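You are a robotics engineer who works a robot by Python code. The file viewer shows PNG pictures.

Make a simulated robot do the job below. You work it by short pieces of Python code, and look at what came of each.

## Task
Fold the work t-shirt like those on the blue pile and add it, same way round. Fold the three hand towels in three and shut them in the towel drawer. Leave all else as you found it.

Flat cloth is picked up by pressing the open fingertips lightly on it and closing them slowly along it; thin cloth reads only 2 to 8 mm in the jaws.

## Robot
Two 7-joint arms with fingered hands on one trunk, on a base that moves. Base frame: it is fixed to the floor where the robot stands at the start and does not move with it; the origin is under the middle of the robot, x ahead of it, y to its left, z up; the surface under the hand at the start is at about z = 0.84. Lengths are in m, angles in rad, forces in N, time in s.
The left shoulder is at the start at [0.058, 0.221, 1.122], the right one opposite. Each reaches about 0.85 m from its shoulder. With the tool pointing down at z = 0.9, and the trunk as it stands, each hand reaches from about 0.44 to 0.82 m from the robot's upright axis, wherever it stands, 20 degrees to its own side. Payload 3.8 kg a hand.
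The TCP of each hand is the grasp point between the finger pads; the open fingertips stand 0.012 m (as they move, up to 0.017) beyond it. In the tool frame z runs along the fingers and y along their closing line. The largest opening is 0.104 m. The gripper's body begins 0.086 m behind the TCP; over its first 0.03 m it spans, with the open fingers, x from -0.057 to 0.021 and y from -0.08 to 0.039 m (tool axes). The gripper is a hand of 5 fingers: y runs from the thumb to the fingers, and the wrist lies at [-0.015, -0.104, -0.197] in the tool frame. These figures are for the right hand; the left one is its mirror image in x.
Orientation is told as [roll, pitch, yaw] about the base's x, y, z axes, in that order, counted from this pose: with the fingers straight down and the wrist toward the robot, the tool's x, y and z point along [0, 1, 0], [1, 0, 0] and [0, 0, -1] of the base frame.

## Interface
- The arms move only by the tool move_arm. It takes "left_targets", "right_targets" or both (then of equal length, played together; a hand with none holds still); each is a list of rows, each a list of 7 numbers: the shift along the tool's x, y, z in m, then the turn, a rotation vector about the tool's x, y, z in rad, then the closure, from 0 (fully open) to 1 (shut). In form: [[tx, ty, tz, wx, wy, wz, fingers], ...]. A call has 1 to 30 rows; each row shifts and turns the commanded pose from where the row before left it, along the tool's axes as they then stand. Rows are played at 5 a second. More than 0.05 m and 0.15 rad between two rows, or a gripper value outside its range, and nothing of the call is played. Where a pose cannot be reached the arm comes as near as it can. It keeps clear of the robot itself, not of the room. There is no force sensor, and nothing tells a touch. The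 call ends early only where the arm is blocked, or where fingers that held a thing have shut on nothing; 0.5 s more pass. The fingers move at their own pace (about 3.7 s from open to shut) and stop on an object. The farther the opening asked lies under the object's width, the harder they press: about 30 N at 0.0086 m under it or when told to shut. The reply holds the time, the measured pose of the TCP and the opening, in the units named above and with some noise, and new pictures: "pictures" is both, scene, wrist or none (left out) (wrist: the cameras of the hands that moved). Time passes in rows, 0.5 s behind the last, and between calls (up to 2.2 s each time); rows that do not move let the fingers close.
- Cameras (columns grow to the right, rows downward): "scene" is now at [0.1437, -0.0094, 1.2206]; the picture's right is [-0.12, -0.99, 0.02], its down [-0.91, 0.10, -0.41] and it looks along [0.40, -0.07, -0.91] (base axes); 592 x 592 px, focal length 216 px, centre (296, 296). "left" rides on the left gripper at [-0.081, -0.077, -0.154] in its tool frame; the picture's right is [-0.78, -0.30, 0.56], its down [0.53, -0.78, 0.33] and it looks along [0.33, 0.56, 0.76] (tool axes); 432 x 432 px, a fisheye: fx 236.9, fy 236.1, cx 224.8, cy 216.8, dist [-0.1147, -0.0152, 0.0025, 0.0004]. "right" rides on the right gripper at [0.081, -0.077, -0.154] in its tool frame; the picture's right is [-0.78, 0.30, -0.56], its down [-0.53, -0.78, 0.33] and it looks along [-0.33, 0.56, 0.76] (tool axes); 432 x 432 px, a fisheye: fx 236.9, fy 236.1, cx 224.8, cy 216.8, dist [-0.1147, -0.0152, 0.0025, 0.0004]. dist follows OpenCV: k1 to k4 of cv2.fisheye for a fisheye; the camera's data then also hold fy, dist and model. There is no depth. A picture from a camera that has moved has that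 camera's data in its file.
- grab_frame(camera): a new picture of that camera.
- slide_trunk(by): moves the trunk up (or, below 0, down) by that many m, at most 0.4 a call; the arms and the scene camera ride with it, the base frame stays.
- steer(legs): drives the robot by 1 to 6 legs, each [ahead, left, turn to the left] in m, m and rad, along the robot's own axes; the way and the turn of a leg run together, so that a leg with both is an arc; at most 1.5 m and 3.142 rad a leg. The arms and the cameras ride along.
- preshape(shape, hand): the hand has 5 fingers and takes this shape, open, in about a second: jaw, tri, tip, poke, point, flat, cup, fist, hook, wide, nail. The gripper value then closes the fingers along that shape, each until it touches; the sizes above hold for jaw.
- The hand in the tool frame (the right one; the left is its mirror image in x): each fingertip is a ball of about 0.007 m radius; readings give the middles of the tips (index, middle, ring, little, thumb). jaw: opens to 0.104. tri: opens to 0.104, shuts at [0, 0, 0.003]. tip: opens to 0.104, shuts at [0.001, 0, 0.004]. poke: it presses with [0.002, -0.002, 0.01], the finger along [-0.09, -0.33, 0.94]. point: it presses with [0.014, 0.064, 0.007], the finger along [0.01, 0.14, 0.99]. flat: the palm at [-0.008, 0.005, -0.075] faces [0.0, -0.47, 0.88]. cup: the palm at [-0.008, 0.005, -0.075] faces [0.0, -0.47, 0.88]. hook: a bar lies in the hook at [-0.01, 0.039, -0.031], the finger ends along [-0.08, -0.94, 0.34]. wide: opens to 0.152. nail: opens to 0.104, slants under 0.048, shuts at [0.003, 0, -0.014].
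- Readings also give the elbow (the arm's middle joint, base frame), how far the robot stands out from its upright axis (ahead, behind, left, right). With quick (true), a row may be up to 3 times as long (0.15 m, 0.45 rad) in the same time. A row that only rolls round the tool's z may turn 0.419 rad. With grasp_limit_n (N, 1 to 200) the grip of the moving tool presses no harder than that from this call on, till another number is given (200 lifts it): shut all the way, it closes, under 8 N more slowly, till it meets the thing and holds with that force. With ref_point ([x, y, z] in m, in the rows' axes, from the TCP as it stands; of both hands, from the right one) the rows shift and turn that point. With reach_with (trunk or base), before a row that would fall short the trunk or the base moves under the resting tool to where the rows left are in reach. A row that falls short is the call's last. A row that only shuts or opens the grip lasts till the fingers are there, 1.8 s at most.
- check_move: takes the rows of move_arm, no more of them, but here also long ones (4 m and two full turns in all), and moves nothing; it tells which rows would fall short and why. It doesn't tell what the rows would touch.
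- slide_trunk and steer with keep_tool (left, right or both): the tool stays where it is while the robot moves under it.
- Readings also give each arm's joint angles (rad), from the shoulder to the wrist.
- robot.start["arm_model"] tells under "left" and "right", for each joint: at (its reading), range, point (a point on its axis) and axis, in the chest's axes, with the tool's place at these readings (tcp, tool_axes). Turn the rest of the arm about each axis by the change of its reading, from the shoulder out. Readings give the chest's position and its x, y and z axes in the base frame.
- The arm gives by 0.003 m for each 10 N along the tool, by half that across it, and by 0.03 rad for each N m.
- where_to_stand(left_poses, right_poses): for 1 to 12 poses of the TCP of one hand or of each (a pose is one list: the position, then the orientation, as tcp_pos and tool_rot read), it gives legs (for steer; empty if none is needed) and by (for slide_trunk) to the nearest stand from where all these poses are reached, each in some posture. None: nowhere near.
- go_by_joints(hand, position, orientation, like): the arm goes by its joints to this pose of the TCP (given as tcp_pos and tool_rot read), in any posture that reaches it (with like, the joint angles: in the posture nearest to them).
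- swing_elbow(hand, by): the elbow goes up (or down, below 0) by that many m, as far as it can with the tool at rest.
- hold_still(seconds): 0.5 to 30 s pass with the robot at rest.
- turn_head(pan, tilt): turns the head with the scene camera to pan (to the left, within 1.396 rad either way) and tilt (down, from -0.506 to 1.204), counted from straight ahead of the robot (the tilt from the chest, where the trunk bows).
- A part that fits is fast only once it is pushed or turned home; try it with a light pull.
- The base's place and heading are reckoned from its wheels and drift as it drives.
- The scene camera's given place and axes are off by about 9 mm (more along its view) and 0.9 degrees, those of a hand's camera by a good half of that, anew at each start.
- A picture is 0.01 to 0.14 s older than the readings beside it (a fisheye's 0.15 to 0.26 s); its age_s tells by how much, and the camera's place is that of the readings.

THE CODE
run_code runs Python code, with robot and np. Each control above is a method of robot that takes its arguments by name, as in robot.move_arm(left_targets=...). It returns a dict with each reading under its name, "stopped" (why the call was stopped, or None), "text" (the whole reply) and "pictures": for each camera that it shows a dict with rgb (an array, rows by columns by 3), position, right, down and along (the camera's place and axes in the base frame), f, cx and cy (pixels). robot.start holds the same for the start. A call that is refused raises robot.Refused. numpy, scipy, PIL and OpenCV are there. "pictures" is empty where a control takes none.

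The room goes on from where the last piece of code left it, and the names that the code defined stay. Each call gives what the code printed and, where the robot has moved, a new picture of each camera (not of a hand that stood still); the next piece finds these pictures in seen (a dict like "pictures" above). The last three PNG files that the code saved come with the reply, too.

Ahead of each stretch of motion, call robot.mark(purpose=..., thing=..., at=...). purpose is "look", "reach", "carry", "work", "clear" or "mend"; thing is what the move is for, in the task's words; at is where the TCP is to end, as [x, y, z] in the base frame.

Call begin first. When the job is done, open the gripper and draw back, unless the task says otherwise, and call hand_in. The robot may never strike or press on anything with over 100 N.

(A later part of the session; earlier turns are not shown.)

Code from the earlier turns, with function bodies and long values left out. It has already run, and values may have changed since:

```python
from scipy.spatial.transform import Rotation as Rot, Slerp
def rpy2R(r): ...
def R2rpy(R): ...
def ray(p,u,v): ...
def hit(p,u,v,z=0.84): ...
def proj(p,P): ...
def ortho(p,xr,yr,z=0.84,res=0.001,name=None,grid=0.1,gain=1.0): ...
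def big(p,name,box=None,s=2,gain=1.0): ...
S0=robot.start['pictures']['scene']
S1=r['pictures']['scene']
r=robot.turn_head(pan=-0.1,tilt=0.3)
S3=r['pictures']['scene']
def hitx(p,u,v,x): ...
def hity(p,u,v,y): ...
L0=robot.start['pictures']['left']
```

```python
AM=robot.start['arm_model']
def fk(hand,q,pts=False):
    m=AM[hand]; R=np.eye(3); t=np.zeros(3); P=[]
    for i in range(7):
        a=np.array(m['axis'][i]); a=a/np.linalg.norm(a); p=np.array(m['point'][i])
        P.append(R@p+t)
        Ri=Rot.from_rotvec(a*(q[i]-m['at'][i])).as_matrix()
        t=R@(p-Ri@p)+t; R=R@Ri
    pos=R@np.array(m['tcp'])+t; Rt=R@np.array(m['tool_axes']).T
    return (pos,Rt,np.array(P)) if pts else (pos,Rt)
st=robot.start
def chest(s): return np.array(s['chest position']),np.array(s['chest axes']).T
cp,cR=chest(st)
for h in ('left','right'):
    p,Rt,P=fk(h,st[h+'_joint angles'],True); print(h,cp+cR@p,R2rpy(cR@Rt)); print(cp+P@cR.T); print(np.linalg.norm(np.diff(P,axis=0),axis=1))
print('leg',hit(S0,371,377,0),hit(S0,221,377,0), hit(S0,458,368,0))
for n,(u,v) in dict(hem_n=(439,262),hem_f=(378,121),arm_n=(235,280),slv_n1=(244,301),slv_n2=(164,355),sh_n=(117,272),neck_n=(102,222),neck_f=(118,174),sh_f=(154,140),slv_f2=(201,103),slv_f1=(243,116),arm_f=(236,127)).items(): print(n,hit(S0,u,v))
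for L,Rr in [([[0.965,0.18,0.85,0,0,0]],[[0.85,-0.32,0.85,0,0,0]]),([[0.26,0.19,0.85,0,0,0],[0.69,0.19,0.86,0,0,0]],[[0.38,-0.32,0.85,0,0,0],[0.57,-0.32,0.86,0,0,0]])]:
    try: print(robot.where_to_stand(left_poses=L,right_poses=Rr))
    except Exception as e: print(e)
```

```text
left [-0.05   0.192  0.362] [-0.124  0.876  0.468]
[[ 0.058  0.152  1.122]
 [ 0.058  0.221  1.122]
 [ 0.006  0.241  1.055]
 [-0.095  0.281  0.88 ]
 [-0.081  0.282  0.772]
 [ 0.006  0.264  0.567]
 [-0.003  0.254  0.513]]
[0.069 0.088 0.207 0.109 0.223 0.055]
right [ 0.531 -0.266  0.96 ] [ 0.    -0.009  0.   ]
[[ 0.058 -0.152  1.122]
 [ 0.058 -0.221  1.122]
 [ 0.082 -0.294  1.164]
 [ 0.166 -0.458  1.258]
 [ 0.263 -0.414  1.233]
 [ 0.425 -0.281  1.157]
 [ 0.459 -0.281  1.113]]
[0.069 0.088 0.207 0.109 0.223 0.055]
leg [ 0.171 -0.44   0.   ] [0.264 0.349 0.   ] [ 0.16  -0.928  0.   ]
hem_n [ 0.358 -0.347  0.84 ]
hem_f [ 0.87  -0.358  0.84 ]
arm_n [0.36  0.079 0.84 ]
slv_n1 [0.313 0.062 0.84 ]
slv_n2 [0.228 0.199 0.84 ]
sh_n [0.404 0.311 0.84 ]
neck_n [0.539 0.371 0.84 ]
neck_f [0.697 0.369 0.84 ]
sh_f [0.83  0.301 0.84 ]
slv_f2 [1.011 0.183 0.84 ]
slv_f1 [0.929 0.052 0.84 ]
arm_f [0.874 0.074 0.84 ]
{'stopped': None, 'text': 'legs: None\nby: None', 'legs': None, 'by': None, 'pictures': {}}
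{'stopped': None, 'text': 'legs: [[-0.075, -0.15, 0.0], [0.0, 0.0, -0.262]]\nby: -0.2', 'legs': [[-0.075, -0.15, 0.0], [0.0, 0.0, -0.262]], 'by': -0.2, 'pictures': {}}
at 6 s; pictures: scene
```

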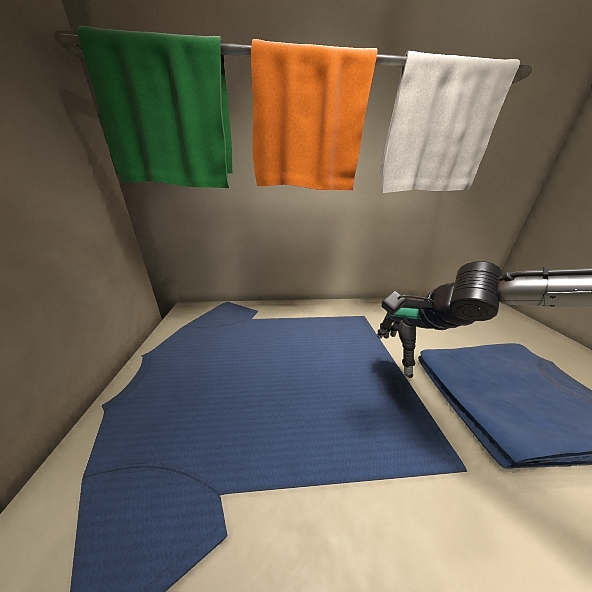

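```python
def pose(s,h): return np.array(s[h+'_tcp_pos']),rpy2R(s[h+'_tool_rot'])
def row(p0,Ra,p1,Rb,g): return list(Ra.T@(p1-p0))+list(Rot.from_matrix(Ra.T@Rb).as_rotvec())+[g]
p0,Ra=pose(st,'right')
for x in (0.75,0.8,0.85,0.9,0.96):
    r=robot.check_move(right_targets=[row(p0,Ra,np.array([x,-0.25,0.852]),rpy2R([0,0,0]),0)])
    print(x,r['text'])
    print('   ',robot.where_to_stand(right_poses=[[x,-0.25,0.852,0,0,0]])['text'].replace('\n',' '),'| L',robot.where_to_stand(left_poses=[[x,0.18,0.852,0,0,0]])['text'].replace('\n',' '))
for x in (0.45,0.4,0.35,0.3,0.25):
    r=robot.check_move(right_targets=[row(p0,Ra,np.array([x,-0.25,0.852]),rpy2R([0,0,0]),0)])
    print(x,r['text'])
```

```text
0.75 right hand would fall short: row 1 (row 1: joint 1, 2 at its end (1 is at the shoulder); short by 0.037 m and 0.0 rad; another posture of the arm reaches the last pose; with reach_with the robot looks for a place from which the rows are in reach)
right fingertips at the last pose, as now bent (base frame): [[0.808, -0.244, 0.85], [0.809, -0.261, 0.849], [0.809, -0.278, 0.853], [0.807, -0.293, 0.872], [0.691, -0.25, 0.851]]
    legs: [[0.0, 0.0, 0.262]] by: -0.1 | L legs: [[0.0, 0.0, -0.262]] by: -0.1
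0.8 right hand would fall short: row 1 (row 1: joint 1, 2 at its end (1 is at the shoulder); short by 0.084 m and 0.0 rad; the last pose is in reach with the trunk moved by -0.05 m; with reach_with the robot looks for a place from which the rows are in reach)
right fingertips at the last pose, as now bent (base frame): [[0.858, -0.244, 0.85], [0.859, -0.261, 0.849], [0.859, -0.278, 0.853], [0.857, -0.293, 0.872], [0.741, -0.25, 0.851]]
    legs: [[0.0, -0.075, 0.0], [0.0, 0.0, 0.524]] by: -0.1 | L legs: [[0.0, 0.0, -0.524]] by: -0.1
0.85 right hand would fall short: row 1 (row 1: joint 1, 2 at its end (1 is at the shoulder); short by 0.132 m and 0.0 rad; the last pose is in reach with the trunk moved by -0.2 m; with reach_with the robot looks for a place from which the rows are in reach)
right fingertips at the last pose, as now bent (base frame): [[0.908, -0.244, 0.85], [0.909, -0.261, 0.849], [0.909, -0.278, 0.853], [0.907, -0.293, 0.872], [0.791, -0.25, 0.851]]
    legs: [[0.0, -0.15, 0.0], [0.0, 0.0, 1.047]] by: -0.1 | L legs: [[0.0, 0.075, 0.0], [0.0, 0.0, -1.047]] by: -0.1
0.9 right hand would fall short: row 1 (row 1: joint 1, 2 at its end (1 is at the shoulder); short by 0.179 m and 0.0 rad; no clear posture reaches the last pose from here; it does with the base 0.2 m ahead and 0.0 to the left; with reach_with the robot looks for a place from which the rows are in reach)
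right fingertips at the last pose, as now bent (base frame): [[0.958, -0.244, 0.85], [0.959, -0.261, 0.849], [0.959, -0.278, 0.853], [0.957, -0.293, 0.872], [0.841, -0.25, 0.851]]
    legs: [[0.0, -0.15, 0.0], [0.0, 0.0, 1.047]] by: -0.1 | L legs: [[0.0, 0.075, 0.0], [0.0, 0.0, -1.047]] by: -0.1
0.96 right hand would fall short: row 1 (row 1: joint 1, 2 at its end (1 is at the shoulder); short by 0.237 m and 0.0 rad; no clear posture reaches the last pose from here; it does with the base 0.2 m ahead and 0.0 to the left and the trunk moved by -0.15; with reach_with the robot looks for a place from which the rows are in reach)
right fingertips at the last pose, as now bent (base frame): [[1.018, -0.244, 0.85], [1.019, -0.261, 0.849], [1.019, -0.278, 0.853], [1.017, -0.293, 0.872], [0.901, -0.25, 0.851]]
    legs: None by: None | L legs: None by: None
0.45 every row is in reach
right fingertips at the last pose, as now bent (base frame): [[0.508, -0.244, 0.85], [0.509, -0.261, 0.849], [0.509, -0.278, 0.853], [0.507, -0.293, 0.872], [0.391, -0.25, 0.85]]
0.4 every row is in reach
right fingertips at the last pose, as now bent (base frame): [[0.458, -0.244, 0.849], [0.459, -0.261, 0.848], [0.459, -0.278, 0.853], [0.457, -0.293, 0.872], [0.341, -0.25, 0.85]]
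0.35 right hand would fall short: row 1 (row 1: joint 4 at its end (1 is at the shoulder); short by 0.065 m and 0.0 rad; the last pose is in reach with the trunk moved by 0.1 m; with reach_with the robot looks for a place from which the rows are in reach)
right fingertips at the last pose, as now bent (base frame): [[0.408, -0.244, 0.849], [0.409, -0.261, 0.848], [0.409, -0.278, 0.852], [0.407, -0.293, 0.871], [0.291, -0.25, 0.85]]
0.3 right hand would fall short: row 1 (row 1: joint 4 at its end (1 is at the shoulder); short by 0.119 m and 0.0 rad; the last pose is in reach with the trunk moved by 0.15 m; with reach_with the robot looks for a place from which the rows are in reach)
right fingertips at the last pose, as now bent (base frame): [[0.358, -0.244, 0.849], [0.359, -0.261, 0.848], [0.359, -0.278, 0.852], [0.357, -0.293, 0.871], [0.241, -0.25, 0.85]]
0.25 right hand would fall short: row 1 (row 1: joint 4 at its end (1 is at the shoulder); short by 0.17 m and 0.0 rad; the last pose is in reach with the trunk moved by 0.15 m; with reach_with the robot looks for a place from which the rows are in reach)
right fingertips at the last pose, as now bent (base frame): [[0.308, -0.244, 0.849], [0.309, -0.261, 0.848], [0.309, -0.278, 0.852], [0.307, -0.293, 0.871], [0.191, -0.25, 0.85]]
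at 6 s; pictures: scene
```

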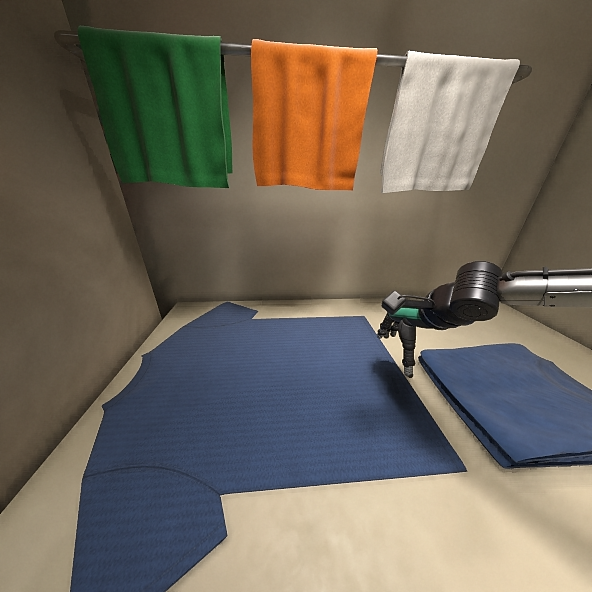

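```python
from scipy.optimize import least_squares
def _rv(a,th):
    K=np.array([[0,-a[2],a[1]],[a[2],0,-a[0]],[-a[1],a[0],0]]); return np.eye(3)+np.sin(th)*K+(1-np.cos(th))*K@K
MM={h:dict(ax=np.array(AM[h]['axis'])/np.linalg.norm(AM[h]['axis'],axis=1)[:,None],pt=np.array(AM[h]['point']),at=np.array(AM[h]['at']),tcp=np.array(AM[h]['tcp']),T=Rot.from_matrix(np.array(AM[h]['tool_axes']).T).as_matrix(),rg=np.array(AM[h]['range'])) for h in AM}
def fkj(hand,q):
    m=MM[hand]; R=np.eye(3); t=np.zeros(3); P=np.zeros((7,3)); A=np.zeros((7,3))
    for i in range(7):
        p=m['pt'][i]; P[i]=R@p+t; A[i]=R@m['ax'][i]
        Ri=_rv(m['ax'][i],q[i]-m['at'][i]); t=R@(p-Ri@p)+t; R=R@Ri
    pos=R@m['tcp']+t
    J=np.vstack([np.cross(A,pos-P).T,A.T])
    return pos,R@m['T'],P,J
def ik(hand,p,Rt,q0,ch,it=60,marg=0.02,center=0.0):
    cp,cR=ch; pc=cR.T@(np.array(p)-cp); Rc=cR.T@Rt
    rg=MM[hand]['rg']; q=np.clip(np.array(q0,float),rg[:,0]+marg,rg[:,1]-marg)
    for k in range(it):
        pos,R,P,J=fkj(hand,q)
        e=np.r_[pc-pos,0.3*Rot.from_matrix(Rc@R.T).as_rotvec()]
        if np.linalg.norm(e)<2e-4 and (center==0 or k>8): break
        J=J.copy(); J[3:]*=0.3
        free=np.ones(7,bool)
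        for _ in range(3):
            Jf=J*free; Ji=Jf.T@np.linalg.inv(Jf@Jf.T+2e-4*np.eye(6)); dq=Ji@e
            if center and k<8:
                u=(q-rg.mean(1))/((rg[:,1]-rg[:,0])/2); dq+=(np.eye(7)-Ji@Jf)@(-center*u**5*free)
            bad=((q+dq<rg[:,0]+marg)&(dq<0)&(q<=rg[:,0]+marg+1e-6))|((q+dq>rg[:,1]-marg)&(dq>0)&(q>=rg[:,1]-marg-1e-6))
            if not (bad&free).any(): break
            free&=~bad
        n=np.abs(dq).max()
        if n>0.4: dq*=0.4/n
        q=np.clip(q+dq*free,rg[:,0]+marg,rg[:,1]-marg)
    pos,R,P,J=fkj(hand,q)
    return q,np.linalg.norm(np.r_[pc-pos,0.3*Rot.from_matrix(Rc@R.T).as_rotvec()]),cp+P@cR.T
def sols(hand,p,Rt,ch,n=40,seed=0):
    rng=np.random.default_rng(seed); rg=MM[hand]['rg']; out=[]
    for i in range(n):
        q,e,P=ik(hand,p,Rt,rng.uniform(rg[:,0],rg[:,1]),ch)
        if e<1e-3: out.append((q,P,np.minimum(q-rg[:,0],rg[:,1]-q).min()))
    return out
CH0=chest(st)
import time
t0=time.time()
for x in (0.42,0.6,0.76):
    print('x',x)
    s=sols('left',[x,0.22,0.852],rpy2R([0,0,0]),CH0,n=50)
    for q,P,m in sorted(s,key=lambda a:(a[0][0]))[::2]: print(q,'elbow',P[3],round(m,2))
print(time.time()-t0)
```

```text
x 0.42
[-1.132  1.766  1.01   2.45   0.733 -1.098  1.311] elbow [0.141 0.503 1.129] 0.02
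[-0.502  2.03   0.335  2.45   0.743 -0.9    1.568] elbow [0.166 0.478 1.213] 0.06
[-0.364  2.364  0.144  2.45   0.669 -0.694  1.902] elbow [0.191 0.423 1.289] 0.06
[-0.337  2.546  0.086  2.45   0.575 -0.597  2.126] elbow [0.202 0.383 1.321] 0.02
[ 0.104  0.204  0.009  2.45   0.162 -1.728  0.153] elbow [0.069 0.28  0.835] 0.06
[ 0.121  0.599 -0.087  2.45  -2.755  1.63  -2.64 ] elbow [0.076 0.383 0.879] 0.06
[ 0.426  1.235 -0.493  2.45  -2.489  1.326 -2.122] elbow [0.111 0.492 1.023] 0.06
[ 1.006  1.385 -1.102  2.45  -2.438  1.208 -1.968] elbow [0.126 0.503 1.079] 0.06
[ 2.226  1.339 -2.356  2.45   0.739 -1.062  1.355] elbow [0.145 0.5   1.145] 0.06
[ 2.397  1.286 -2.536  2.45   0.745 -1.02   1.409] elbow [0.151 0.497 1.163] 0.03
x 0.6
[-1.132  2.247  1.02   1.75   1.064 -0.826  1.127] elbow [0.257 0.433 1.161] 0.02
[-0.763  2.546  0.467  1.75   1.214 -0.496  1.372] elbow [0.274 0.374 1.25 ] 0.02
[-0.763  2.546  0.467  1.751  1.214 -0.496  1.373] elbow [0.274 0.374 1.25 ] 0.02
[ 0.646 -0.11   0.121  1.75  -0.087 -1.568 -0.138] elbow [0.218 0.192 0.878] 0.29
[ 0.706 -0.368  0.331  1.751  2.834  1.522  2.77 ] elbow [0.223 0.125 0.9  ] 0.03
[ 0.709  0.472 -0.337  1.75  -2.738  1.484 -2.76 ] elbow [0.218 0.345 0.91 ] 0.12
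[ 0.917  0.766 -0.711  1.75  -2.49   1.329 -2.493] elbow [0.227 0.41  0.974] 0.37
[ 1.258  0.932 -1.175  1.75   0.828 -1.159  0.843] elbow [0.237 0.439 1.042] 0.76
[ 1.91   0.927 -1.991  1.75   1.032 -0.88   1.086] elbow [0.254 0.438 1.144] 0.57
[ 2.264  0.738 -2.48   1.751  1.16  -0.637  1.268] elbow [0.268 0.404 1.217] 0.09
[ 2.305  0.695 -2.546  1.75   1.179 -0.593  1.299] elbow [0.27  0.395 1.228] 0.02
x 0.76
[ 1.243  0.058 -0.083  0.711  0.096 -1.136  0.011] elbow [0.329 0.235 1.009] 0.46
[ 1.306  0.238 -0.581  0.712 -2.631  1.085 -2.949] elbow [0.329 0.274 1.024] 0.05
[ 1.32  -0.21   0.647  0.712  2.624  1.084  2.881] elbow [0.332 0.178 1.026] 0.12
[ 1.406  0.338 -0.961  0.713 -2.33   1.01  -2.836] elbow [0.332 0.295 1.045] 0.17
[ 1.536  0.392 -1.346  0.712 -2.035  0.912 -2.752] elbow [0.335 0.306 1.072] 0.25
[ 1.702  0.391 -1.801  0.712  1.471 -0.78   0.44 ] elbow [0.339 0.306 1.105] 0.68
[ 1.829  0.338 -2.177  0.711  1.816 -0.664  0.427] elbow [0.342 0.295 1.131] 0.39
[ 1.845 -0.28   2.227  0.712  1.31   0.659  2.652] elbow [0.346 0.163 1.134] 0.12
[ 1.875  0.303 -2.333  0.712 -1.16   0.617 -2.741] elbow [0.343 0.288 1.141] 0.23
[ 1.879 -0.251  2.347  0.712 -1.961 -0.622 -0.468] elbow [0.346 0.169 1.142] 0.15
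[ 1.884 -0.247  2.365  0.713  1.162  0.617  2.676] elbow [0.347 0.17  1.143] 0.15
1.5757901668548584
at 6 s; pictures: none, as the robot has not moved
```

```python
robot.mark(purpose='reach',thing='work t-shirt, near side',at=[0.21,-0.27,0.96])
robot.turn_head(pan=-0.25,tilt=0.8)
r=robot.steer(legs=[[-0.32,-0.03,0]])
st=r; print(r['text']); S4=r['pictures']['scene']; big(S4,'s4.png',gain=1.3)
```

```text
time: 9.5
left_tcp_pos: [-0.3717, 0.1607, 0.3618]
left_tool_rot: [-0.122, 0.88, 0.473]
left_grip_width: 0.1037
left_shape: jaw
left_fingertips: [[-0.0064, 0.0592, 0.0031], [0.0109, 0.0591, 0.0034], [0.028, 0.0604, 0.0001], [0.0421, 0.0568, -0.0192], [-0.0001, -0.0592, 0.0025]]
left_joint angles: [-0.496, 0.229, -0.211, 1.098, 0.532, -0.562, 0.384]
left_elbow: [-0.418, 0.25, 0.8789]
right_tcp_pos: [0.2125, -0.2966, 0.9589]
right_tool_rot: [0.0, -0.007, 0.002]
right_grip_width: 0.1037
right_shape: jaw
right_fingertips: [[0.0059, 0.0581, 0.0035], [-0.0113, 0.0594, 0.0038], [-0.0284, 0.0581, 0.0], [-0.043, 0.0569, -0.0194], [0.0001, -0.0593, 0.0021]]
right_joint angles: [-0.349, 2.154, 0.443, 2.051, 1.382, -0.775, 1.016]
right_elbow: [-0.1541, -0.489, 1.2579]
trunk travel left (down, up): [-0.203, 0.254]
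robot x, y, heading: [-0.3231, -0.0304, 0.0]
stands out: [0.61, 0.34, 0.34, 0.54]
chest position: [-0.3008, -0.0311, 1.1288]
chest axes: [[0.9854, 0.0024, -0.1705], [-0.0024, 1.0, 0.0001], [0.1705, 0.0004, 0.9854]]
head pan, tilt: [-0.248, 0.801]
at 9 s; pictures: scene, right, left, s4.png
```

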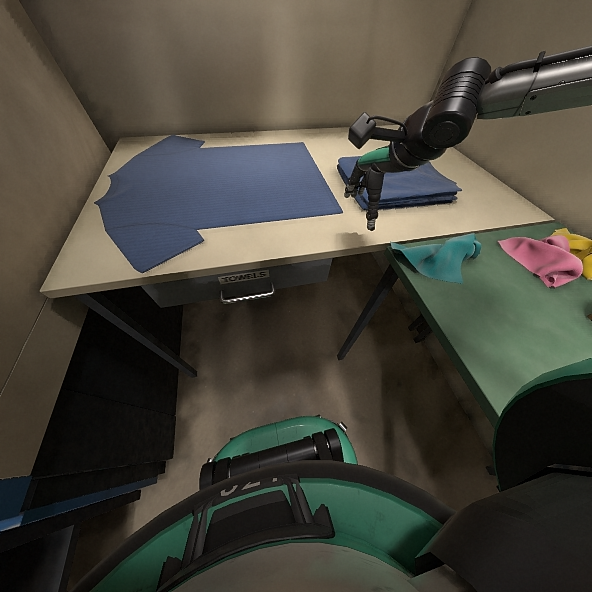

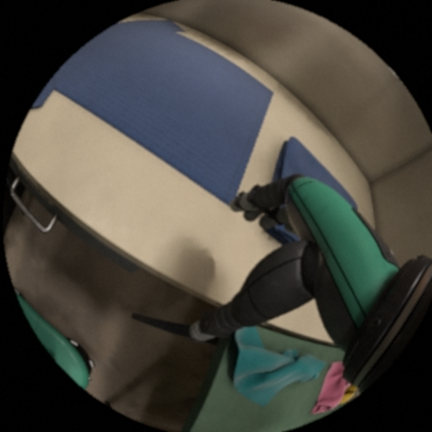

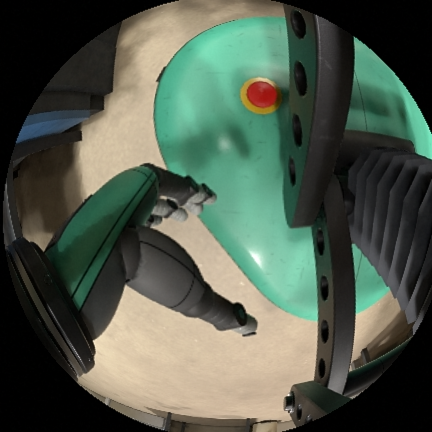

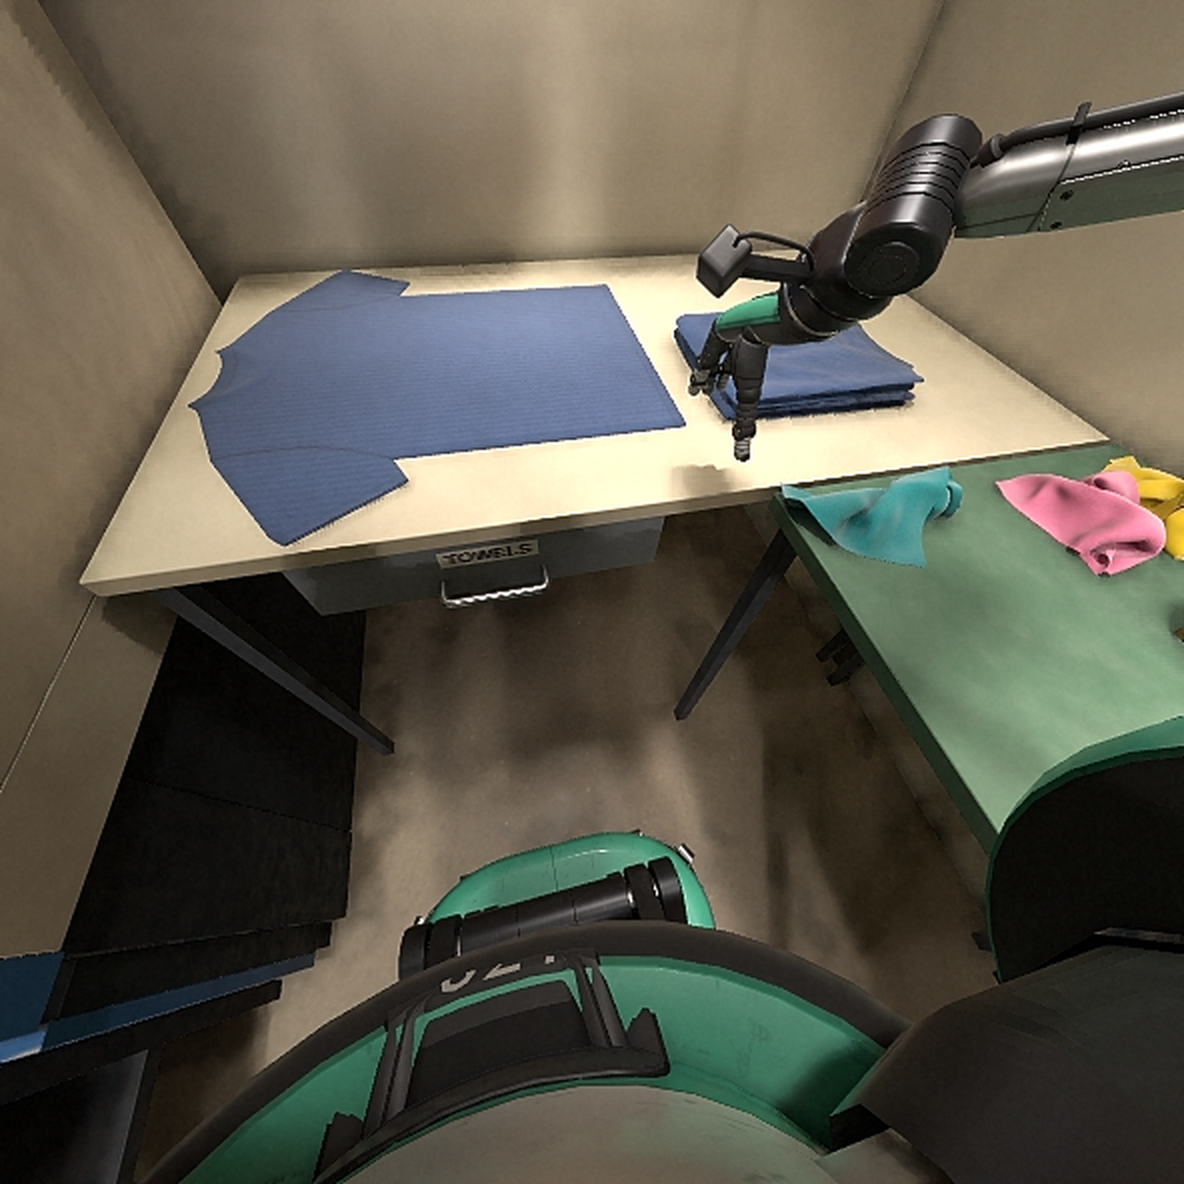

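```python
def tri(*obs):
    A=np.zeros((3,3)); b=np.zeros(3); ds=[]
    for p,u,v in obs:
        d=ray(p,u,v); o=np.array(p['position']); M=np.eye(3)-np.outer(d,d); A+=M; b+=M@o; ds.append((o,M))
    X=np.linalg.solve(A,b); return X,round(max(np.linalg.norm(M@(X-o)) for o,M in ds),4)
print('table nl',tri((S0,38,374),(S4,40,291)))
print('sleeve tip',tri((S0,164,355),(S4,142,272.5)))
print('hem n',tri((S0,439,262),(S4,342.5,212.5)))
print('slv n1',tri((S0,244,301),(S4,204.5,240.5)))
print('handle l',tri((S0,262,373),(S4,223,302)),'r',tri((S0,327,367),(S4,273.5,293)))
print('side table corner',tri((S0,495,337),(S4,387,247)))
print('teal tip',tri((S0,512.5,325.5),(S4,390,242.5)))
for z in (0.76,0.8): print(z,hit(S4,387,247,z),hit(S4,498,418,z))
print('door',hit(S4,140,495,0),hit(S4,166,468,0),hit(S4,173,458,0),hit(S4,182,320,0))
print('pile top corner',tri((S0,484,254.5),(S1,249.5,247.5),(S3,515,461.5),(S4,366,201)))
print('pile top far right corner',tri((S1,305,193),(S4,462,189.5)))
big(S4,'s4c.png',box=(130,230,350,330),s=6,gain=1.8)
big(S4,'s4d.png',box=(320,130,490,230),s=7,gain=1.3)
ortho(S4,(-0.5,1.1),(-1.1,0.55),name='o4.png',res=0.0015)
```

```text
table nl (array([0.22 , 0.391, 0.844]), np.float64(0.0007))
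sleeve tip (array([0.226, 0.193, 0.849]), np.float64(0.0009))
hem n (array([ 0.352, -0.339,  0.85 ]), np.float64(0.0009))
slv n1 (array([0.31 , 0.059, 0.846]), np.float64(0.0021))
handle l (array([0.19 , 0.046, 0.731]), np.float64(0.0025)) r (array([ 0.185, -0.093,  0.738]), np.float64(0.0023))
side table corner (array([ 0.194, -0.401,  0.839]), np.float64(0.0092))
teal tip (array([ 0.208, -0.423,  0.846]), np.float64(0.0002))
0.76 [ 0.273 -0.485  0.76 ] [-0.222 -0.472  0.76 ]
0.8 [ 0.236 -0.448  0.8  ] [-0.217 -0.437  0.8  ]
door [-0.187  0.567  0.   ] [-0.12   0.472  0.   ] [-0.091  0.445  0.   ] [0.624 0.438 0.   ]
pile top corner (array([ 0.337, -0.394,  0.89 ]), np.float64(0.005))
pile top far right corner (array([ 0.355, -0.739,  0.88 ]), np.float64(0.0024))
at 9 s; pictures: s4c.png, s4d.png, o4.png
```

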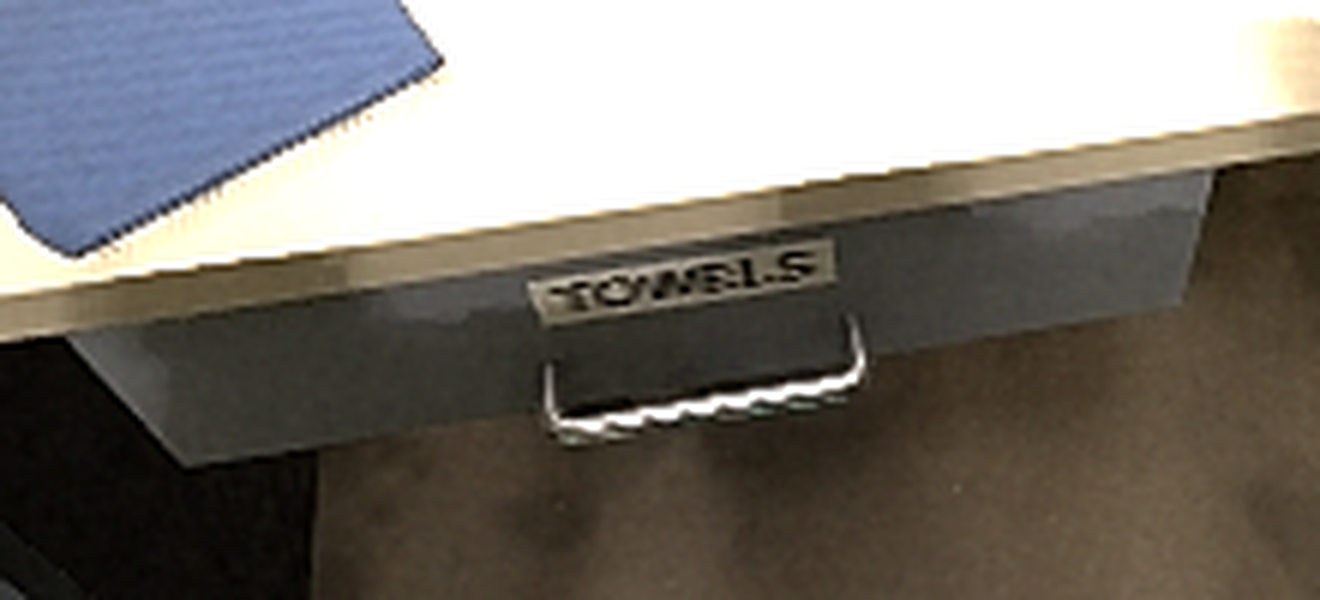

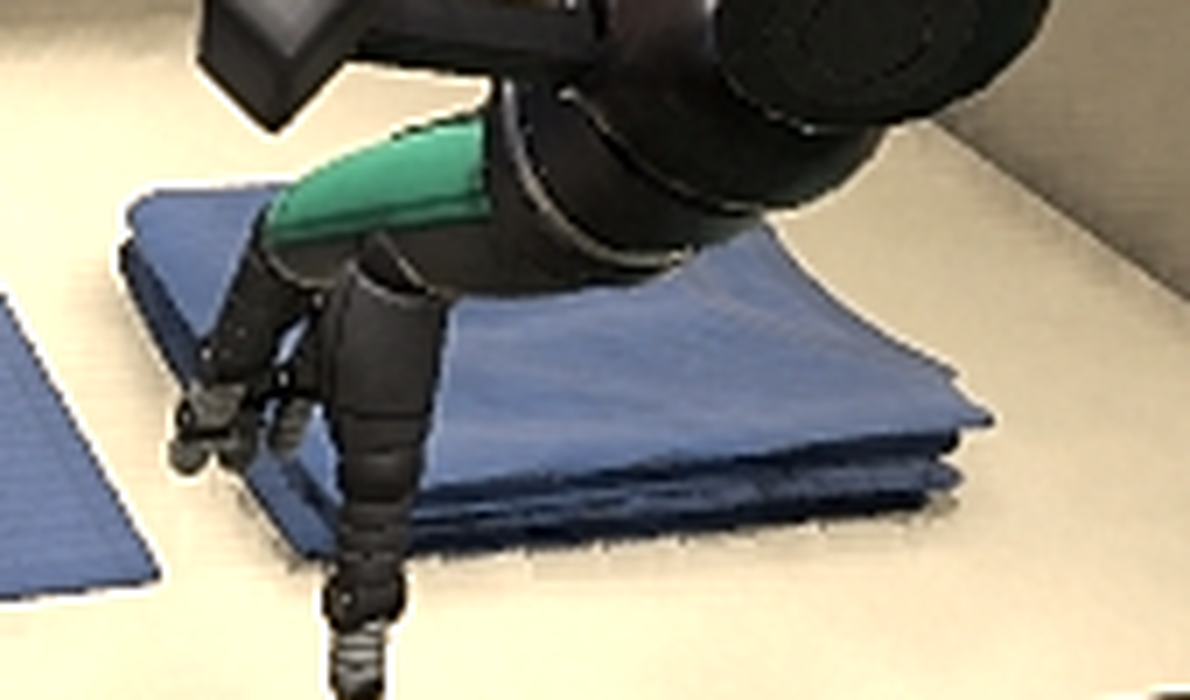

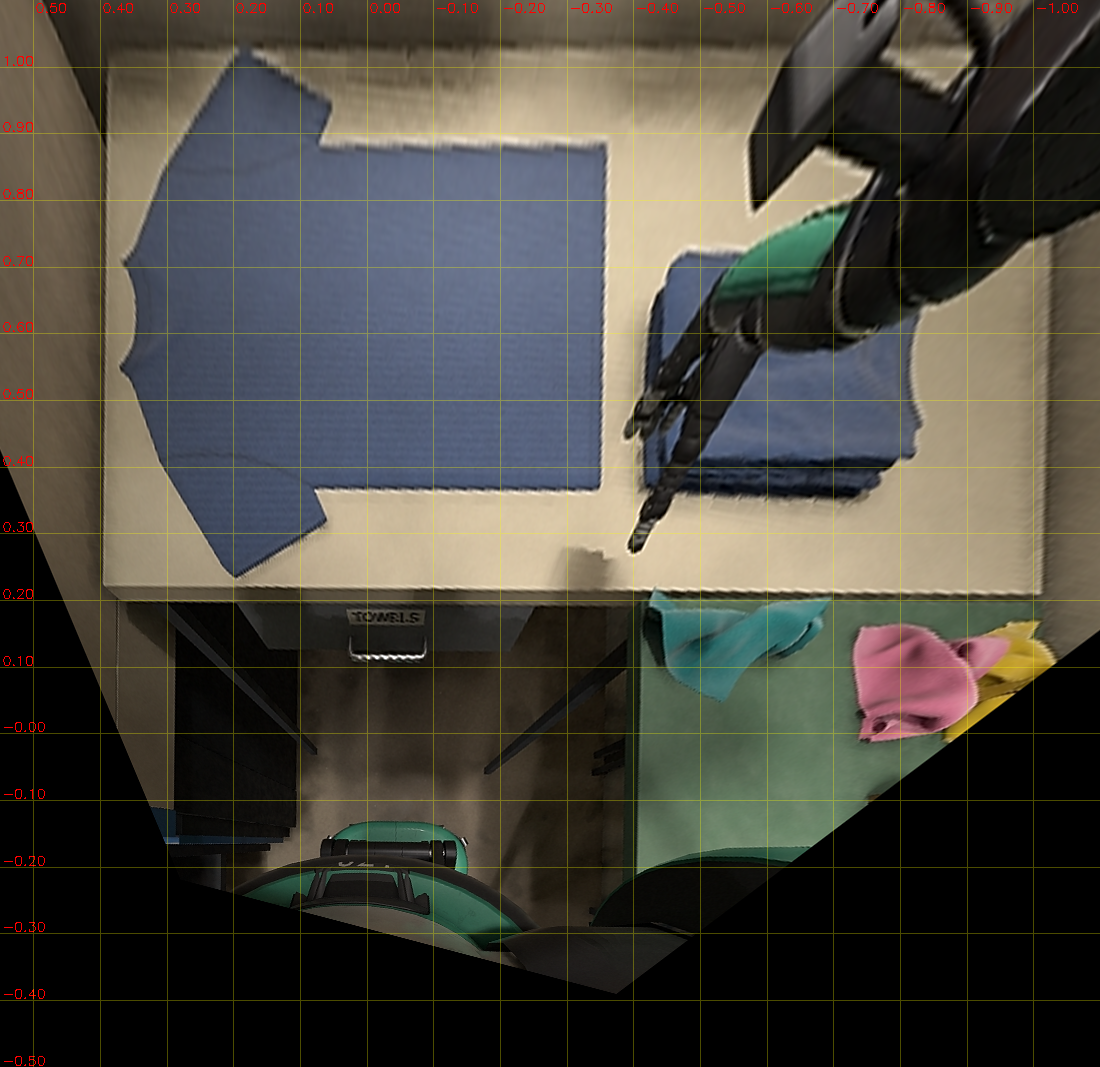

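```python
CH=chest(st)
def fkw(h,q,ch):
    p,R,P,J=fkj(h,np.array(q,float)); return ch[0]+ch[1]@p,ch[1]@R,ch[0]+P@ch[1].T
qL0=np.array(st['left_joint angles']); qR0=np.array(st['right_joint angles'])
qLg,e,P=ik('left',[0.255,0.185,0.93],rpy2R([0,0,0]),[0.8,0.5,-0.5,1.85,0.5,-1.35,0.45],CH); print(qLg,e,P[3])
qRg,e,P=ik('right',[0.385,-0.315,0.93],rpy2R([0,0,0]),[1.3,0.7,-1.1,1.3,0.9,-1.1,0.6],CH); print(qRg,e,P[3])
from scipy.interpolate import CubicSpline, PchipInterpolator
qm=np.array([-0.25,0.35,-0.25,2.2,0.45,-0.9,0.4]); qm2=np.array([0.35,0.45,-0.4,2.3,0.45,-1.4,0.45])
sp=CubicSpline([0,0.45,0.75,1],[qL0,qm,qm2,qLg],bc_type='natural')
for t in np.linspace(0,1,16):
    p,R,P=fkw('left',sp(t),CH); print(round(t,2),p,R2rpy(R),'elb',P[3],'tip',p+R@[0,0.074,0.01])
print()
for t in np.linspace(0,1,9):
    p,R,P=fkw('right',qR0+(qRg-qR0)*t,CH); print(round(t,2),p,R2rpy(R),'elb',P[3])
print(hit(S4,490,468,0),hit(S4,415,335,0))
r=robot.check_move(right_targets=[[0,0.01,0,0,0,0,0]]); print(r)
```

```text
[ 0.86   0.602 -0.408  1.887  0.57  -1.65   0.508] 2.2474677750823767e-06 [-0.084  0.346  0.949]
[ 1.45   0.717 -1.05   1.189  0.995 -1.182  0.404] 6.936737964796314e-06 [-0.029 -0.424  1.068]
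0.0 [-0.372  0.161  0.362] [-0.12   0.879  0.474] elb [-0.416  0.25   0.88 ] tip [-0.337  0.178  0.299]
0.07 [-0.28   0.145  0.385] [-0.269  0.739  0.331] elb [-0.414  0.255  0.88 ] tip [-0.233  0.158  0.328]
0.13 [-0.194  0.127  0.423] [-0.372  0.589  0.228] elb [-0.411  0.261  0.879] tip [-0.138  0.136  0.374]
0.2 [-0.119  0.109  0.474] [-0.443  0.44   0.148] elb [-0.405  0.266  0.878] tip [-0.056  0.114  0.435]
0.27 [-0.055  0.09   0.534] [-0.491  0.296  0.08 ] elb [-0.397  0.271  0.874] tip [0.013 0.09  0.504]
0.33 [-0.005  0.07   0.599] [-0.518  0.163  0.016] elb [-0.385  0.275  0.87 ] tip [0.067 0.067 0.578]
0.4 [0.033 0.052 0.663] [-0.525  0.047 -0.048] elb [-0.367  0.28   0.863] tip [0.106 0.044 0.651]
0.47 [0.059 0.036 0.722] [-0.508 -0.049 -0.115] elb [-0.343  0.284  0.856] tip [0.133 0.023 0.717]
0.53 [0.078 0.024 0.772] [-0.464 -0.118 -0.186] elb [-0.311  0.288  0.85 ] tip [0.151 0.006 0.772]
0.6 [0.093 0.018 0.812] [-0.396 -0.158 -0.251] elb [-0.275  0.293  0.848] tip [ 0.165 -0.004  0.814]
0.67 [0.11  0.021 0.84 ] [-0.311 -0.169 -0.298] elb [-0.236  0.298  0.851] tip [ 0.18  -0.004  0.843]
0.73 [0.131 0.033 0.86 ] [-0.22  -0.154 -0.314] elb [-0.197  0.305  0.86 ] tip [0.201 0.008 0.862]
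0.8 [0.159 0.057 0.874] [-0.138 -0.119 -0.288] elb [-0.162  0.314  0.876] tip [0.23  0.035 0.872]
0.87 [0.192 0.092 0.887] [-0.071 -0.077 -0.221] elb [-0.131  0.324  0.896] tip [0.264 0.075 0.883]
0.93 [0.226 0.136 0.905] [-0.025 -0.035 -0.121] elb [-0.105  0.335  0.921] tip [0.299 0.127 0.897]
1.0 [0.255 0.185 0.93 ] [-0. -0.  0.] elb [-0.084  0.346  0.949] tip [0.329 0.185 0.92 ]

0.0 [ 0.212 -0.296  0.959] [ 0.    -0.007  0.003] elb [-0.152 -0.489  1.258]
0.12 [ 0.231 -0.407  0.992] [ 0.02  -0.101 -0.203] elb [-0.198 -0.518  1.23 ]
0.25 [ 0.228 -0.492  0.993] [ 0.08  -0.13  -0.367] elb [-0.226 -0.536  1.187]
0.38 [ 0.226 -0.539  0.966] [ 0.149 -0.103 -0.466] elb [-0.233 -0.544  1.136]
0.5 [ 0.238 -0.544  0.927] [ 0.204 -0.049 -0.485] elb [-0.216 -0.54   1.088]
0.62 [ 0.267 -0.512  0.894] [ 0.231  0.003 -0.427] elb [-0.18  -0.525  1.052]
0.75 [ 0.307 -0.454  0.88 ] [ 0.217  0.03  -0.309] elb [-0.131 -0.5    1.035]
0.88 [ 0.349 -0.384  0.892] [ 0.144  0.026 -0.157] elb [-0.077 -0.466  1.04 ]
1.0 [ 0.385 -0.315  0.93 ] [-0. -0. -0.] elb [-0.029 -0.424  1.068]
[-0.476 -0.952  0.   ] [ 0.199 -0.972  0.   ]
{'stopped': None, 'text': 'every row is in reach\nright fingertips at the last pose, as now bent (base frame): [[0.279, -0.29, 0.958], [0.28, -0.307, 0.957], [0.28, -0.324, 0.961], [0.278, -0.339, 0.98], [0.162, -0.296, 0.958]]', 'every row is in reach': '', 'right fingertips at the last pose, as now bent (base frame)': [[0.279, -0.29, 0.958], [0.28, -0.307, 0.957], [0.28, -0.324, 0.961], [0.278, -0.339, 0.98], [0.162, -0.296, 0.958]], 'pictures': {}}
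at 9 s; pictures: scene
```

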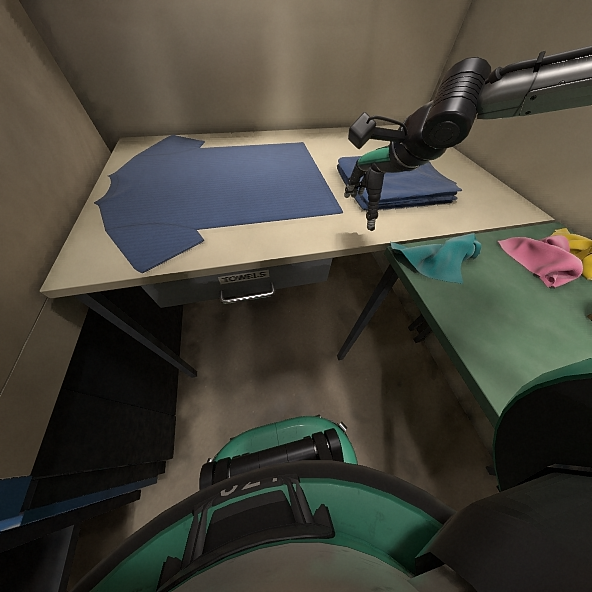

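```python
CMD={}
def sync(s,hands=('left','right')):
    for h in hands:
        p,R=pose(s,h); CMD[h]=[p,R,CMD[h][2] if h in CMD else 0.0]
sync(st)
def asR(o): 
    o=np.array(o,float); return o if o.shape==(3,3) else rpy2R(o)
def mkpath(h,wps,knots=None,smooth=True):
    p0,Ra,g0=CMD[h]; P=[p0]; Rs=[Ra]; G=[g0]
    for w in wps:
        P.append(np.array(w[0],float) if w[0] is not None else P[-1]); Rs.append(asR(w[1]) if len(w)>1 and w[1] is not None else Rs[-1]); G.append(w[2] if len(w)>2 and w[2] is not None else G[-1])
    P=np.array(P)
    if knots is None:
        d=[max(np.linalg.norm(P[i+1]-P[i]),0.33*Rot.from_matrix(Rs[i].T@Rs[i+1]).magnitude(),1e-3) for i in range(len(P)-1)]
        k=np.r_[0,np.cumsum(d)]; k=k/k[-1]
    else: k=np.r_[0,knots]
    mid=Rs[len(Rs)//2]
    V=np.array([Rot.from_matrix(mid.T@R).as_rotvec() for R in Rs])
    if smooth and len(P)>2: fp=PchipInterpolator(k,P); fv=PchipInterpolator(k,V)
    else:
        from scipy.interpolate import interp1d
        fp=interp1d(k,P,axis=0); sl=Slerp(k,Rot.from_matrix(np.array(Rs))); fv=lambda u:Rot.from_matrix(mid.T@sl(u).as_matrix()).as_rotvec()
    return lambda u:(fp(u),mid@Rot.from_rotvec(fv(u)).as_matrix(),float(np.clip(np.interp(u,k,G),0,1)))
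def tlaw(N,a=0.2):
    t=(np.arange(N)+0.5)/N; v=np.minimum(1,np.minimum(t,1-t)/a+0.25); u=np.cumsum(v); return np.clip(u/u[-1],0,1)
def plan(L=None,R=None,v=0.04,w=0.13,kL=None,kR=None,smooth=True,nmin=1,ease=0.2):
    F={}
    if L: F['left']=mkpath('left',L,kL,smooth)
    if R: F['right']=mkpath('right',R,kR,smooth)
    for N in range(nmin,200):
        us=tlaw(N,ease); out={}; ok=True
        for h,f in F.items():
            p,Ra,g=CMD[h]; rows=[]; ps=[]
            for u in us:
                p1,Rb,g=f(u); rw=row(p,Ra,p1,Rb,g)
                if np.linalg.norm(rw[:3])>v or np.linalg.norm(rw[3:6])>w: ok=False; break
                rows.append([float(x) for x in rw]); ps.append((p1,Rb,g)); p,Ra=p1,Rb
            if not ok: break
            out[h]=(rows,ps)
        if ok: return out
def sim(pl,every=4):
    ch=chest(st)
    for h,(rows,ps) in pl.items():
        q=np.array(st[h+'_joint angles']); print(h,len(rows),'rows'); rg=MM[h]['rg']
        for i,(p,R,g) in enumerate(ps):
            q,e,P=ik(h,p,R,q,ch)
            if i%every==every-1 or i==len(ps)-1: print(' ',i,p,'q',q.round(2),'elb',P[3],'wr',P[5],'ERR %.3f'%e if e>1e-3 else '')
def chk(pl):
    kw={}
    for h,(rows,ps) in pl.items():
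        if len(rows)>30:
            idx=np.unique(np.linspace(0,len(ps)-1,30).round().astype(int)); p,Ra,g=CMD[h]; rows=[]
            for i in idx: rows.append([float(x) for x in row(p,Ra,ps[i][0],ps[i][1],ps[i][2])]); p,Ra=ps[i][:2]
        kw[h+'_targets']=rows
    t=robot.check_move(**kw)['text']; t='\n'.join(l for l in t.split('\n') if 'fingertips at the last' not in l); print('CHECK:',t); return 'short' not in t
def rep(s=None,hands=('left','right')):
    s=s or st
    print('t',s['time'],'stopped',s['stopped'],'base',s['robot x, y, heading'],'chest',s['chest position'],'out',s['stands out'])
    for h in hands:
        print(' ',h,s[h+'_tcp_pos'],s[h+'_tool_rot'],'w',s[h+'_grip_width'],'elb',s[h+'_elbow'],'q',s[h+'_joint angles'],'dev',(np.array(s[h+'_tcp_pos'])-CMD[h][0]).round(4))
def go(pl,pictures=None,quiet=False,**kw):
    global st
    N=len(next(iter(pl.values()))[0]); nch=int(np.ceil(N/30)); edges=np.linspace(0,N,nch+1).round().astype(int)
    for a,b in zip(edges[:-1],edges[1:]):
        args={h+'_targets':pl[h][0][a:b] for h in pl}
        if pictures and b==N: args['pictures']=pictures
        st=robot.move_arm(**args,**kw)
        for h in pl: CMD[h]=list(pl[h][1][b-1])
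        extra=[l for l in st['text'].split('\n') if ':' not in l or 'short' in l or 'note' in l.lower()]
        if extra: print('!!',extra)
        if st['stopped'] or any('short' in l for l in extra):
            print('STOPPED',st['stopped']); rep(); sync(st,pl.keys()); return False
    if not quiet: rep(hands=pl.keys())
    return True
pl=plan(L=[([-0.19,0.165,0.43],[-0.15,0.58,0.3],0),([-0.02,0.17,0.60],[-0.1,0.22,0.12],0.1),([0.055,0.175,0.80],[0,0,0],0.25),([0.12,0.18,0.935],[0,0,0],0.4),([0.255,0.185,0.93],[0,0,0],0.5)],v=0.048)
sim(pl,2); chk(pl)
qRg,e,P=ik('right',[0.34,-0.30,1.04],rpy2R([0,0,0]),[1.5,0.8,-1.2,1.4,0.9,-1.2,0.6],CH); print(qRg,e,P[3])
for t in np.linspace(0,1,9):
    p,R,P=fkw('right',qR0+(qRg-qR0)*t,CH); print(round(t,2),p,R2rpy(R),'elb',P[3])
```

```text
left 28 rows
  1 [-0.339  0.161  0.369] q [-0.5   0.23 -0.2   1.18  0.46 -0.6   0.43] elb [-0.417  0.251  0.88 ] wr [-0.291  0.229  0.577] 
  3 [-0.281  0.163  0.387] q [-0.5   0.23 -0.18  1.34  0.35 -0.66  0.48] elb [-0.418  0.252  0.881] wr [-0.248  0.223  0.6  ] 
  5 [-0.213  0.164  0.417] q [-0.5   0.24 -0.16  1.51  0.25 -0.74  0.51] elb [-0.416  0.255  0.881] wr [-0.201  0.215  0.635] 
  7 [-0.152  0.166  0.455] q [-0.49  0.26 -0.16  1.68  0.18 -0.8   0.52] elb [-0.413  0.259  0.88 ] wr [-0.161  0.209  0.675] 
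  9 [-0.093  0.168  0.506] q [-0.47  0.28 -0.15  1.85  0.13 -0.89  0.51] elb [-0.408  0.267  0.88 ] wr [-0.125  0.203  0.725] 
  11 [-0.043  0.169  0.565] q [-0.45  0.32 -0.14  2.02  0.1  -0.98  0.49] elb [-0.4    0.276  0.878] wr [-0.095  0.199  0.78 ] 
  13 [-0.006  0.171  0.627] q [-0.42  0.35 -0.13  2.19  0.08 -1.08  0.47] elb [-0.391  0.287  0.877] wr [-0.077  0.196  0.838] 
  15 [0.02  0.172 0.697] q [-0.39  0.4  -0.12  2.36  0.07 -1.19  0.44] elb [-0.381  0.299  0.877] wr [-0.07   0.191  0.901] 
  17 [0.044 0.174 0.771] q [-0.27  0.43 -0.09  2.49  0.12 -1.38  0.4 ] elb [-0.348  0.309  0.868] wr [-0.058  0.19   0.968] ERR 0.001
  19 [0.071 0.176 0.848] q [ 0.06  0.41 -0.08  2.49  0.25 -1.7   0.37] elb [-0.262  0.304  0.852] wr [-0.019  0.192  1.044] ERR 0.012
  21 [0.103 0.179 0.925] q [ 0.38  0.37 -0.07  2.48  0.33 -1.97  0.36] elb [-0.177  0.295  0.862] wr [-0.001  0.194  1.122] 
  23 [0.154 0.182 0.935] q [ 0.54  0.36 -0.1   2.29  0.34 -1.94  0.33] elb [-0.137  0.291  0.877] wr [0.049 0.197 1.132] 
  25 [0.216 0.184 0.933] q [ 0.68  0.34 -0.15  2.05  0.32 -1.84  0.29] elb [-0.103  0.284  0.894] wr [0.111 0.199 1.13 ] 
  27 [0.255 0.185 0.93 ] q [ 0.77  0.32 -0.18  1.89  0.31 -1.76  0.27] elb [-0.082  0.278  0.908] wr [0.151 0.2   1.127] 
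CHECK: left hand would fall short: row 5, 6, 7 (row 5: the arm would meet the robot's body; short by 0.016 m and 0.035 rad; another posture of the arm reaches the last pose; with reach_with the robot looks for a place from which the rows are in reach)
[ 1.654  0.816 -1.098  1.395  1.112 -1.396  0.503] 6.949695927998063e-06 [-0.041 -0.446  1.116]
0.0 [ 0.212 -0.296  0.959] [ 0.    -0.007  0.003] elb [-0.152 -0.489  1.258]
0.12 [ 0.224 -0.4    0.996] [ 0.013 -0.089 -0.204] elb [-0.2   -0.516  1.235]
0.25 [ 0.218 -0.474  1.006] [ 0.075 -0.109 -0.363] elb [-0.229 -0.535  1.195]
0.38 [ 0.216 -0.511  0.992] [ 0.151 -0.079 -0.452] elb [-0.236 -0.543  1.148]
0.5 [ 0.227 -0.51   0.97 ] [ 0.215 -0.026 -0.46 ] elb [-0.22  -0.542  1.105]
0.62 [ 0.254 -0.476  0.957] [ 0.249  0.018 -0.392] elb [-0.183 -0.531  1.074]
0.75 [ 0.287 -0.421  0.963] [ 0.234  0.036 -0.273] elb [-0.134 -0.511  1.065]
0.88 [ 0.318 -0.359  0.991] [ 0.154  0.027 -0.132] elb [-0.084 -0.482  1.079]
1.0 [ 0.34 -0.3   1.04] [-0. -0. -0.] elb [-0.041 -0.446  1.116]
at 9 s; pictures: scene
```

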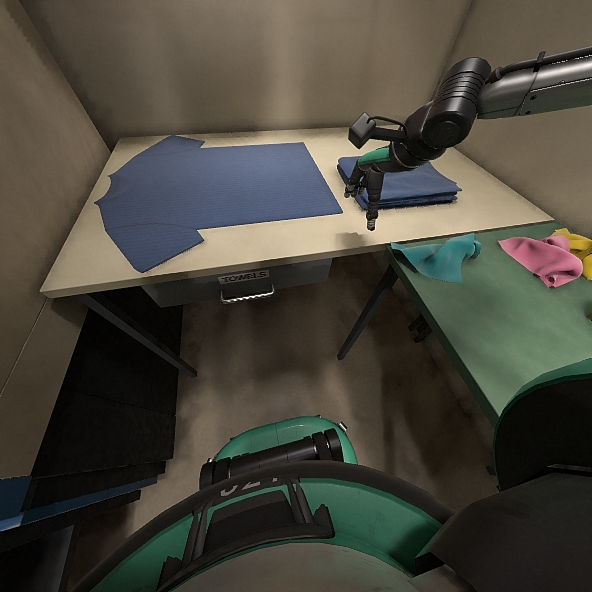

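```python
pl=plan(L=[([-0.2,0.225,0.44],[-0.1,0.6,0.35],0),([-0.02,0.225,0.60],[-0.05,0.22,0.12],0.1),([0.09,0.2,0.80],[0,-0.05,0],0.25),([0.14,0.19,0.915],[0,-0.03,0],0.4),([0.255,0.185,0.92],[0,0,0],0.5)],v=0.048)
sim(pl,3); chk(pl)
```

```text
left 27 rows
  2 [-0.318  0.188  0.381] q [-0.52  0.28 -0.17  1.27  0.46 -0.64  0.43] elb [-0.419  0.265  0.886] wr [-0.274  0.251  0.591] 
  5 [-0.224  0.223  0.426] q [-0.54  0.35 -0.11  1.54  0.37 -0.75  0.49] elb [-0.419  0.287  0.894] wr [-0.205  0.268  0.644] 
  8 [-0.131  0.225  0.489] q [-0.53  0.38 -0.09  1.8   0.24 -0.86  0.51] elb [-0.414  0.297  0.895] wr [-0.146  0.254  0.71 ] 
  11 [-0.046  0.225  0.569] q [-0.48  0.45 -0.07  2.03  0.2  -0.97  0.49] elb [-0.399  0.314  0.894] wr [-0.096  0.244  0.786] 
  14 [0.019 0.221 0.659] q [-0.41  0.51 -0.04  2.23  0.2  -1.07  0.46] elb [-0.379  0.331  0.892] wr [-0.064  0.236  0.866] 
  17 [0.071 0.205 0.761] q [-0.25  0.55 -0.03  2.41  0.22 -1.25  0.44] elb [-0.337  0.341  0.882] wr [-0.04   0.22   0.954] 
  20 [0.116 0.194 0.879] q [ 0.21  0.56 -0.06  2.44  0.4  -1.68  0.46] elb [-0.224  0.344  0.875] wr [0.003 0.209 1.072] 
  23 [0.185 0.187 0.919] q [ 0.57  0.51 -0.19  2.19  0.44 -1.78  0.43] elb [-0.136  0.328  0.896] wr [0.077 0.202 1.114] 
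  26 [0.255 0.185 0.92 ] q [ 0.77  0.45 -0.27  1.89  0.42 -1.7   0.37] elb [-0.088  0.309  0.918] wr [0.151 0.2   1.117] 
CHECK: every row is in reach
at 9 s; pictures: scene
```

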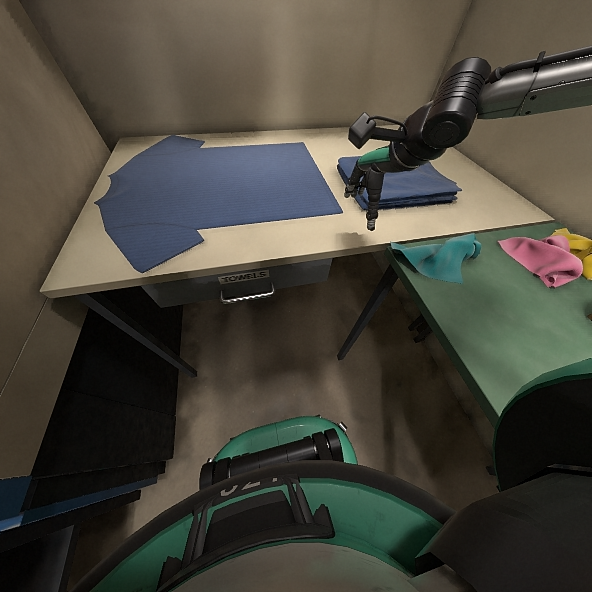

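```python
def part(pl,a,b): return {h:(pl[h][0][a:b],pl[h][1][a:b]) for h in pl}
robot.mark(purpose='reach',thing='work t-shirt, near sleeve',at=[0.255,0.185,0.92])
ok=go(part(pl,0,18))
if ok and st['left_elbow'][1]<0.37:
    ok=go(part(pl,18,99),pictures='both'); print(st['left_fingertips'])
```

```text
t 13.5 stopped None base [-0.3229, -0.0304, 0.0] chest [-0.3024, -0.0311, 1.1294] out [0.61, 0.34, 0.44, 0.54]
  left [0.07, 0.2045, 0.7627] [-0.002, -0.037, 0.009] w 0.0688 elb [-0.3401, 0.3392, 0.8811] q [-0.251, 0.539, -0.028, 2.41, 0.216, -1.255, 0.438] dev [-0.001 -0.     0.002]
t 15.8 stopped None base [-0.3229, -0.0304, 0.0] chest [-0.3023, -0.0312, 1.1294] out [0.64, 0.34, 0.41, 0.54]
  left [0.2527, 0.184, 0.9216] [0.002, 0.001, 0.0] w 0.0517 elb [-0.0891, 0.305, 0.917] q [0.768, 0.429, -0.264, 1.89, 0.405, -1.712, 0.365] dev [-0.002 -0.001  0.002]
[[-0.0067, 0.0328, 0.0041], [0.0109, 0.0327, 0.0039], [0.027, 0.0334, -0.0003], [0.0435, 0.0362, -0.0116], [0.0001, -0.0338, 0.0034]]
at 16 s; pictures: scene, left
```

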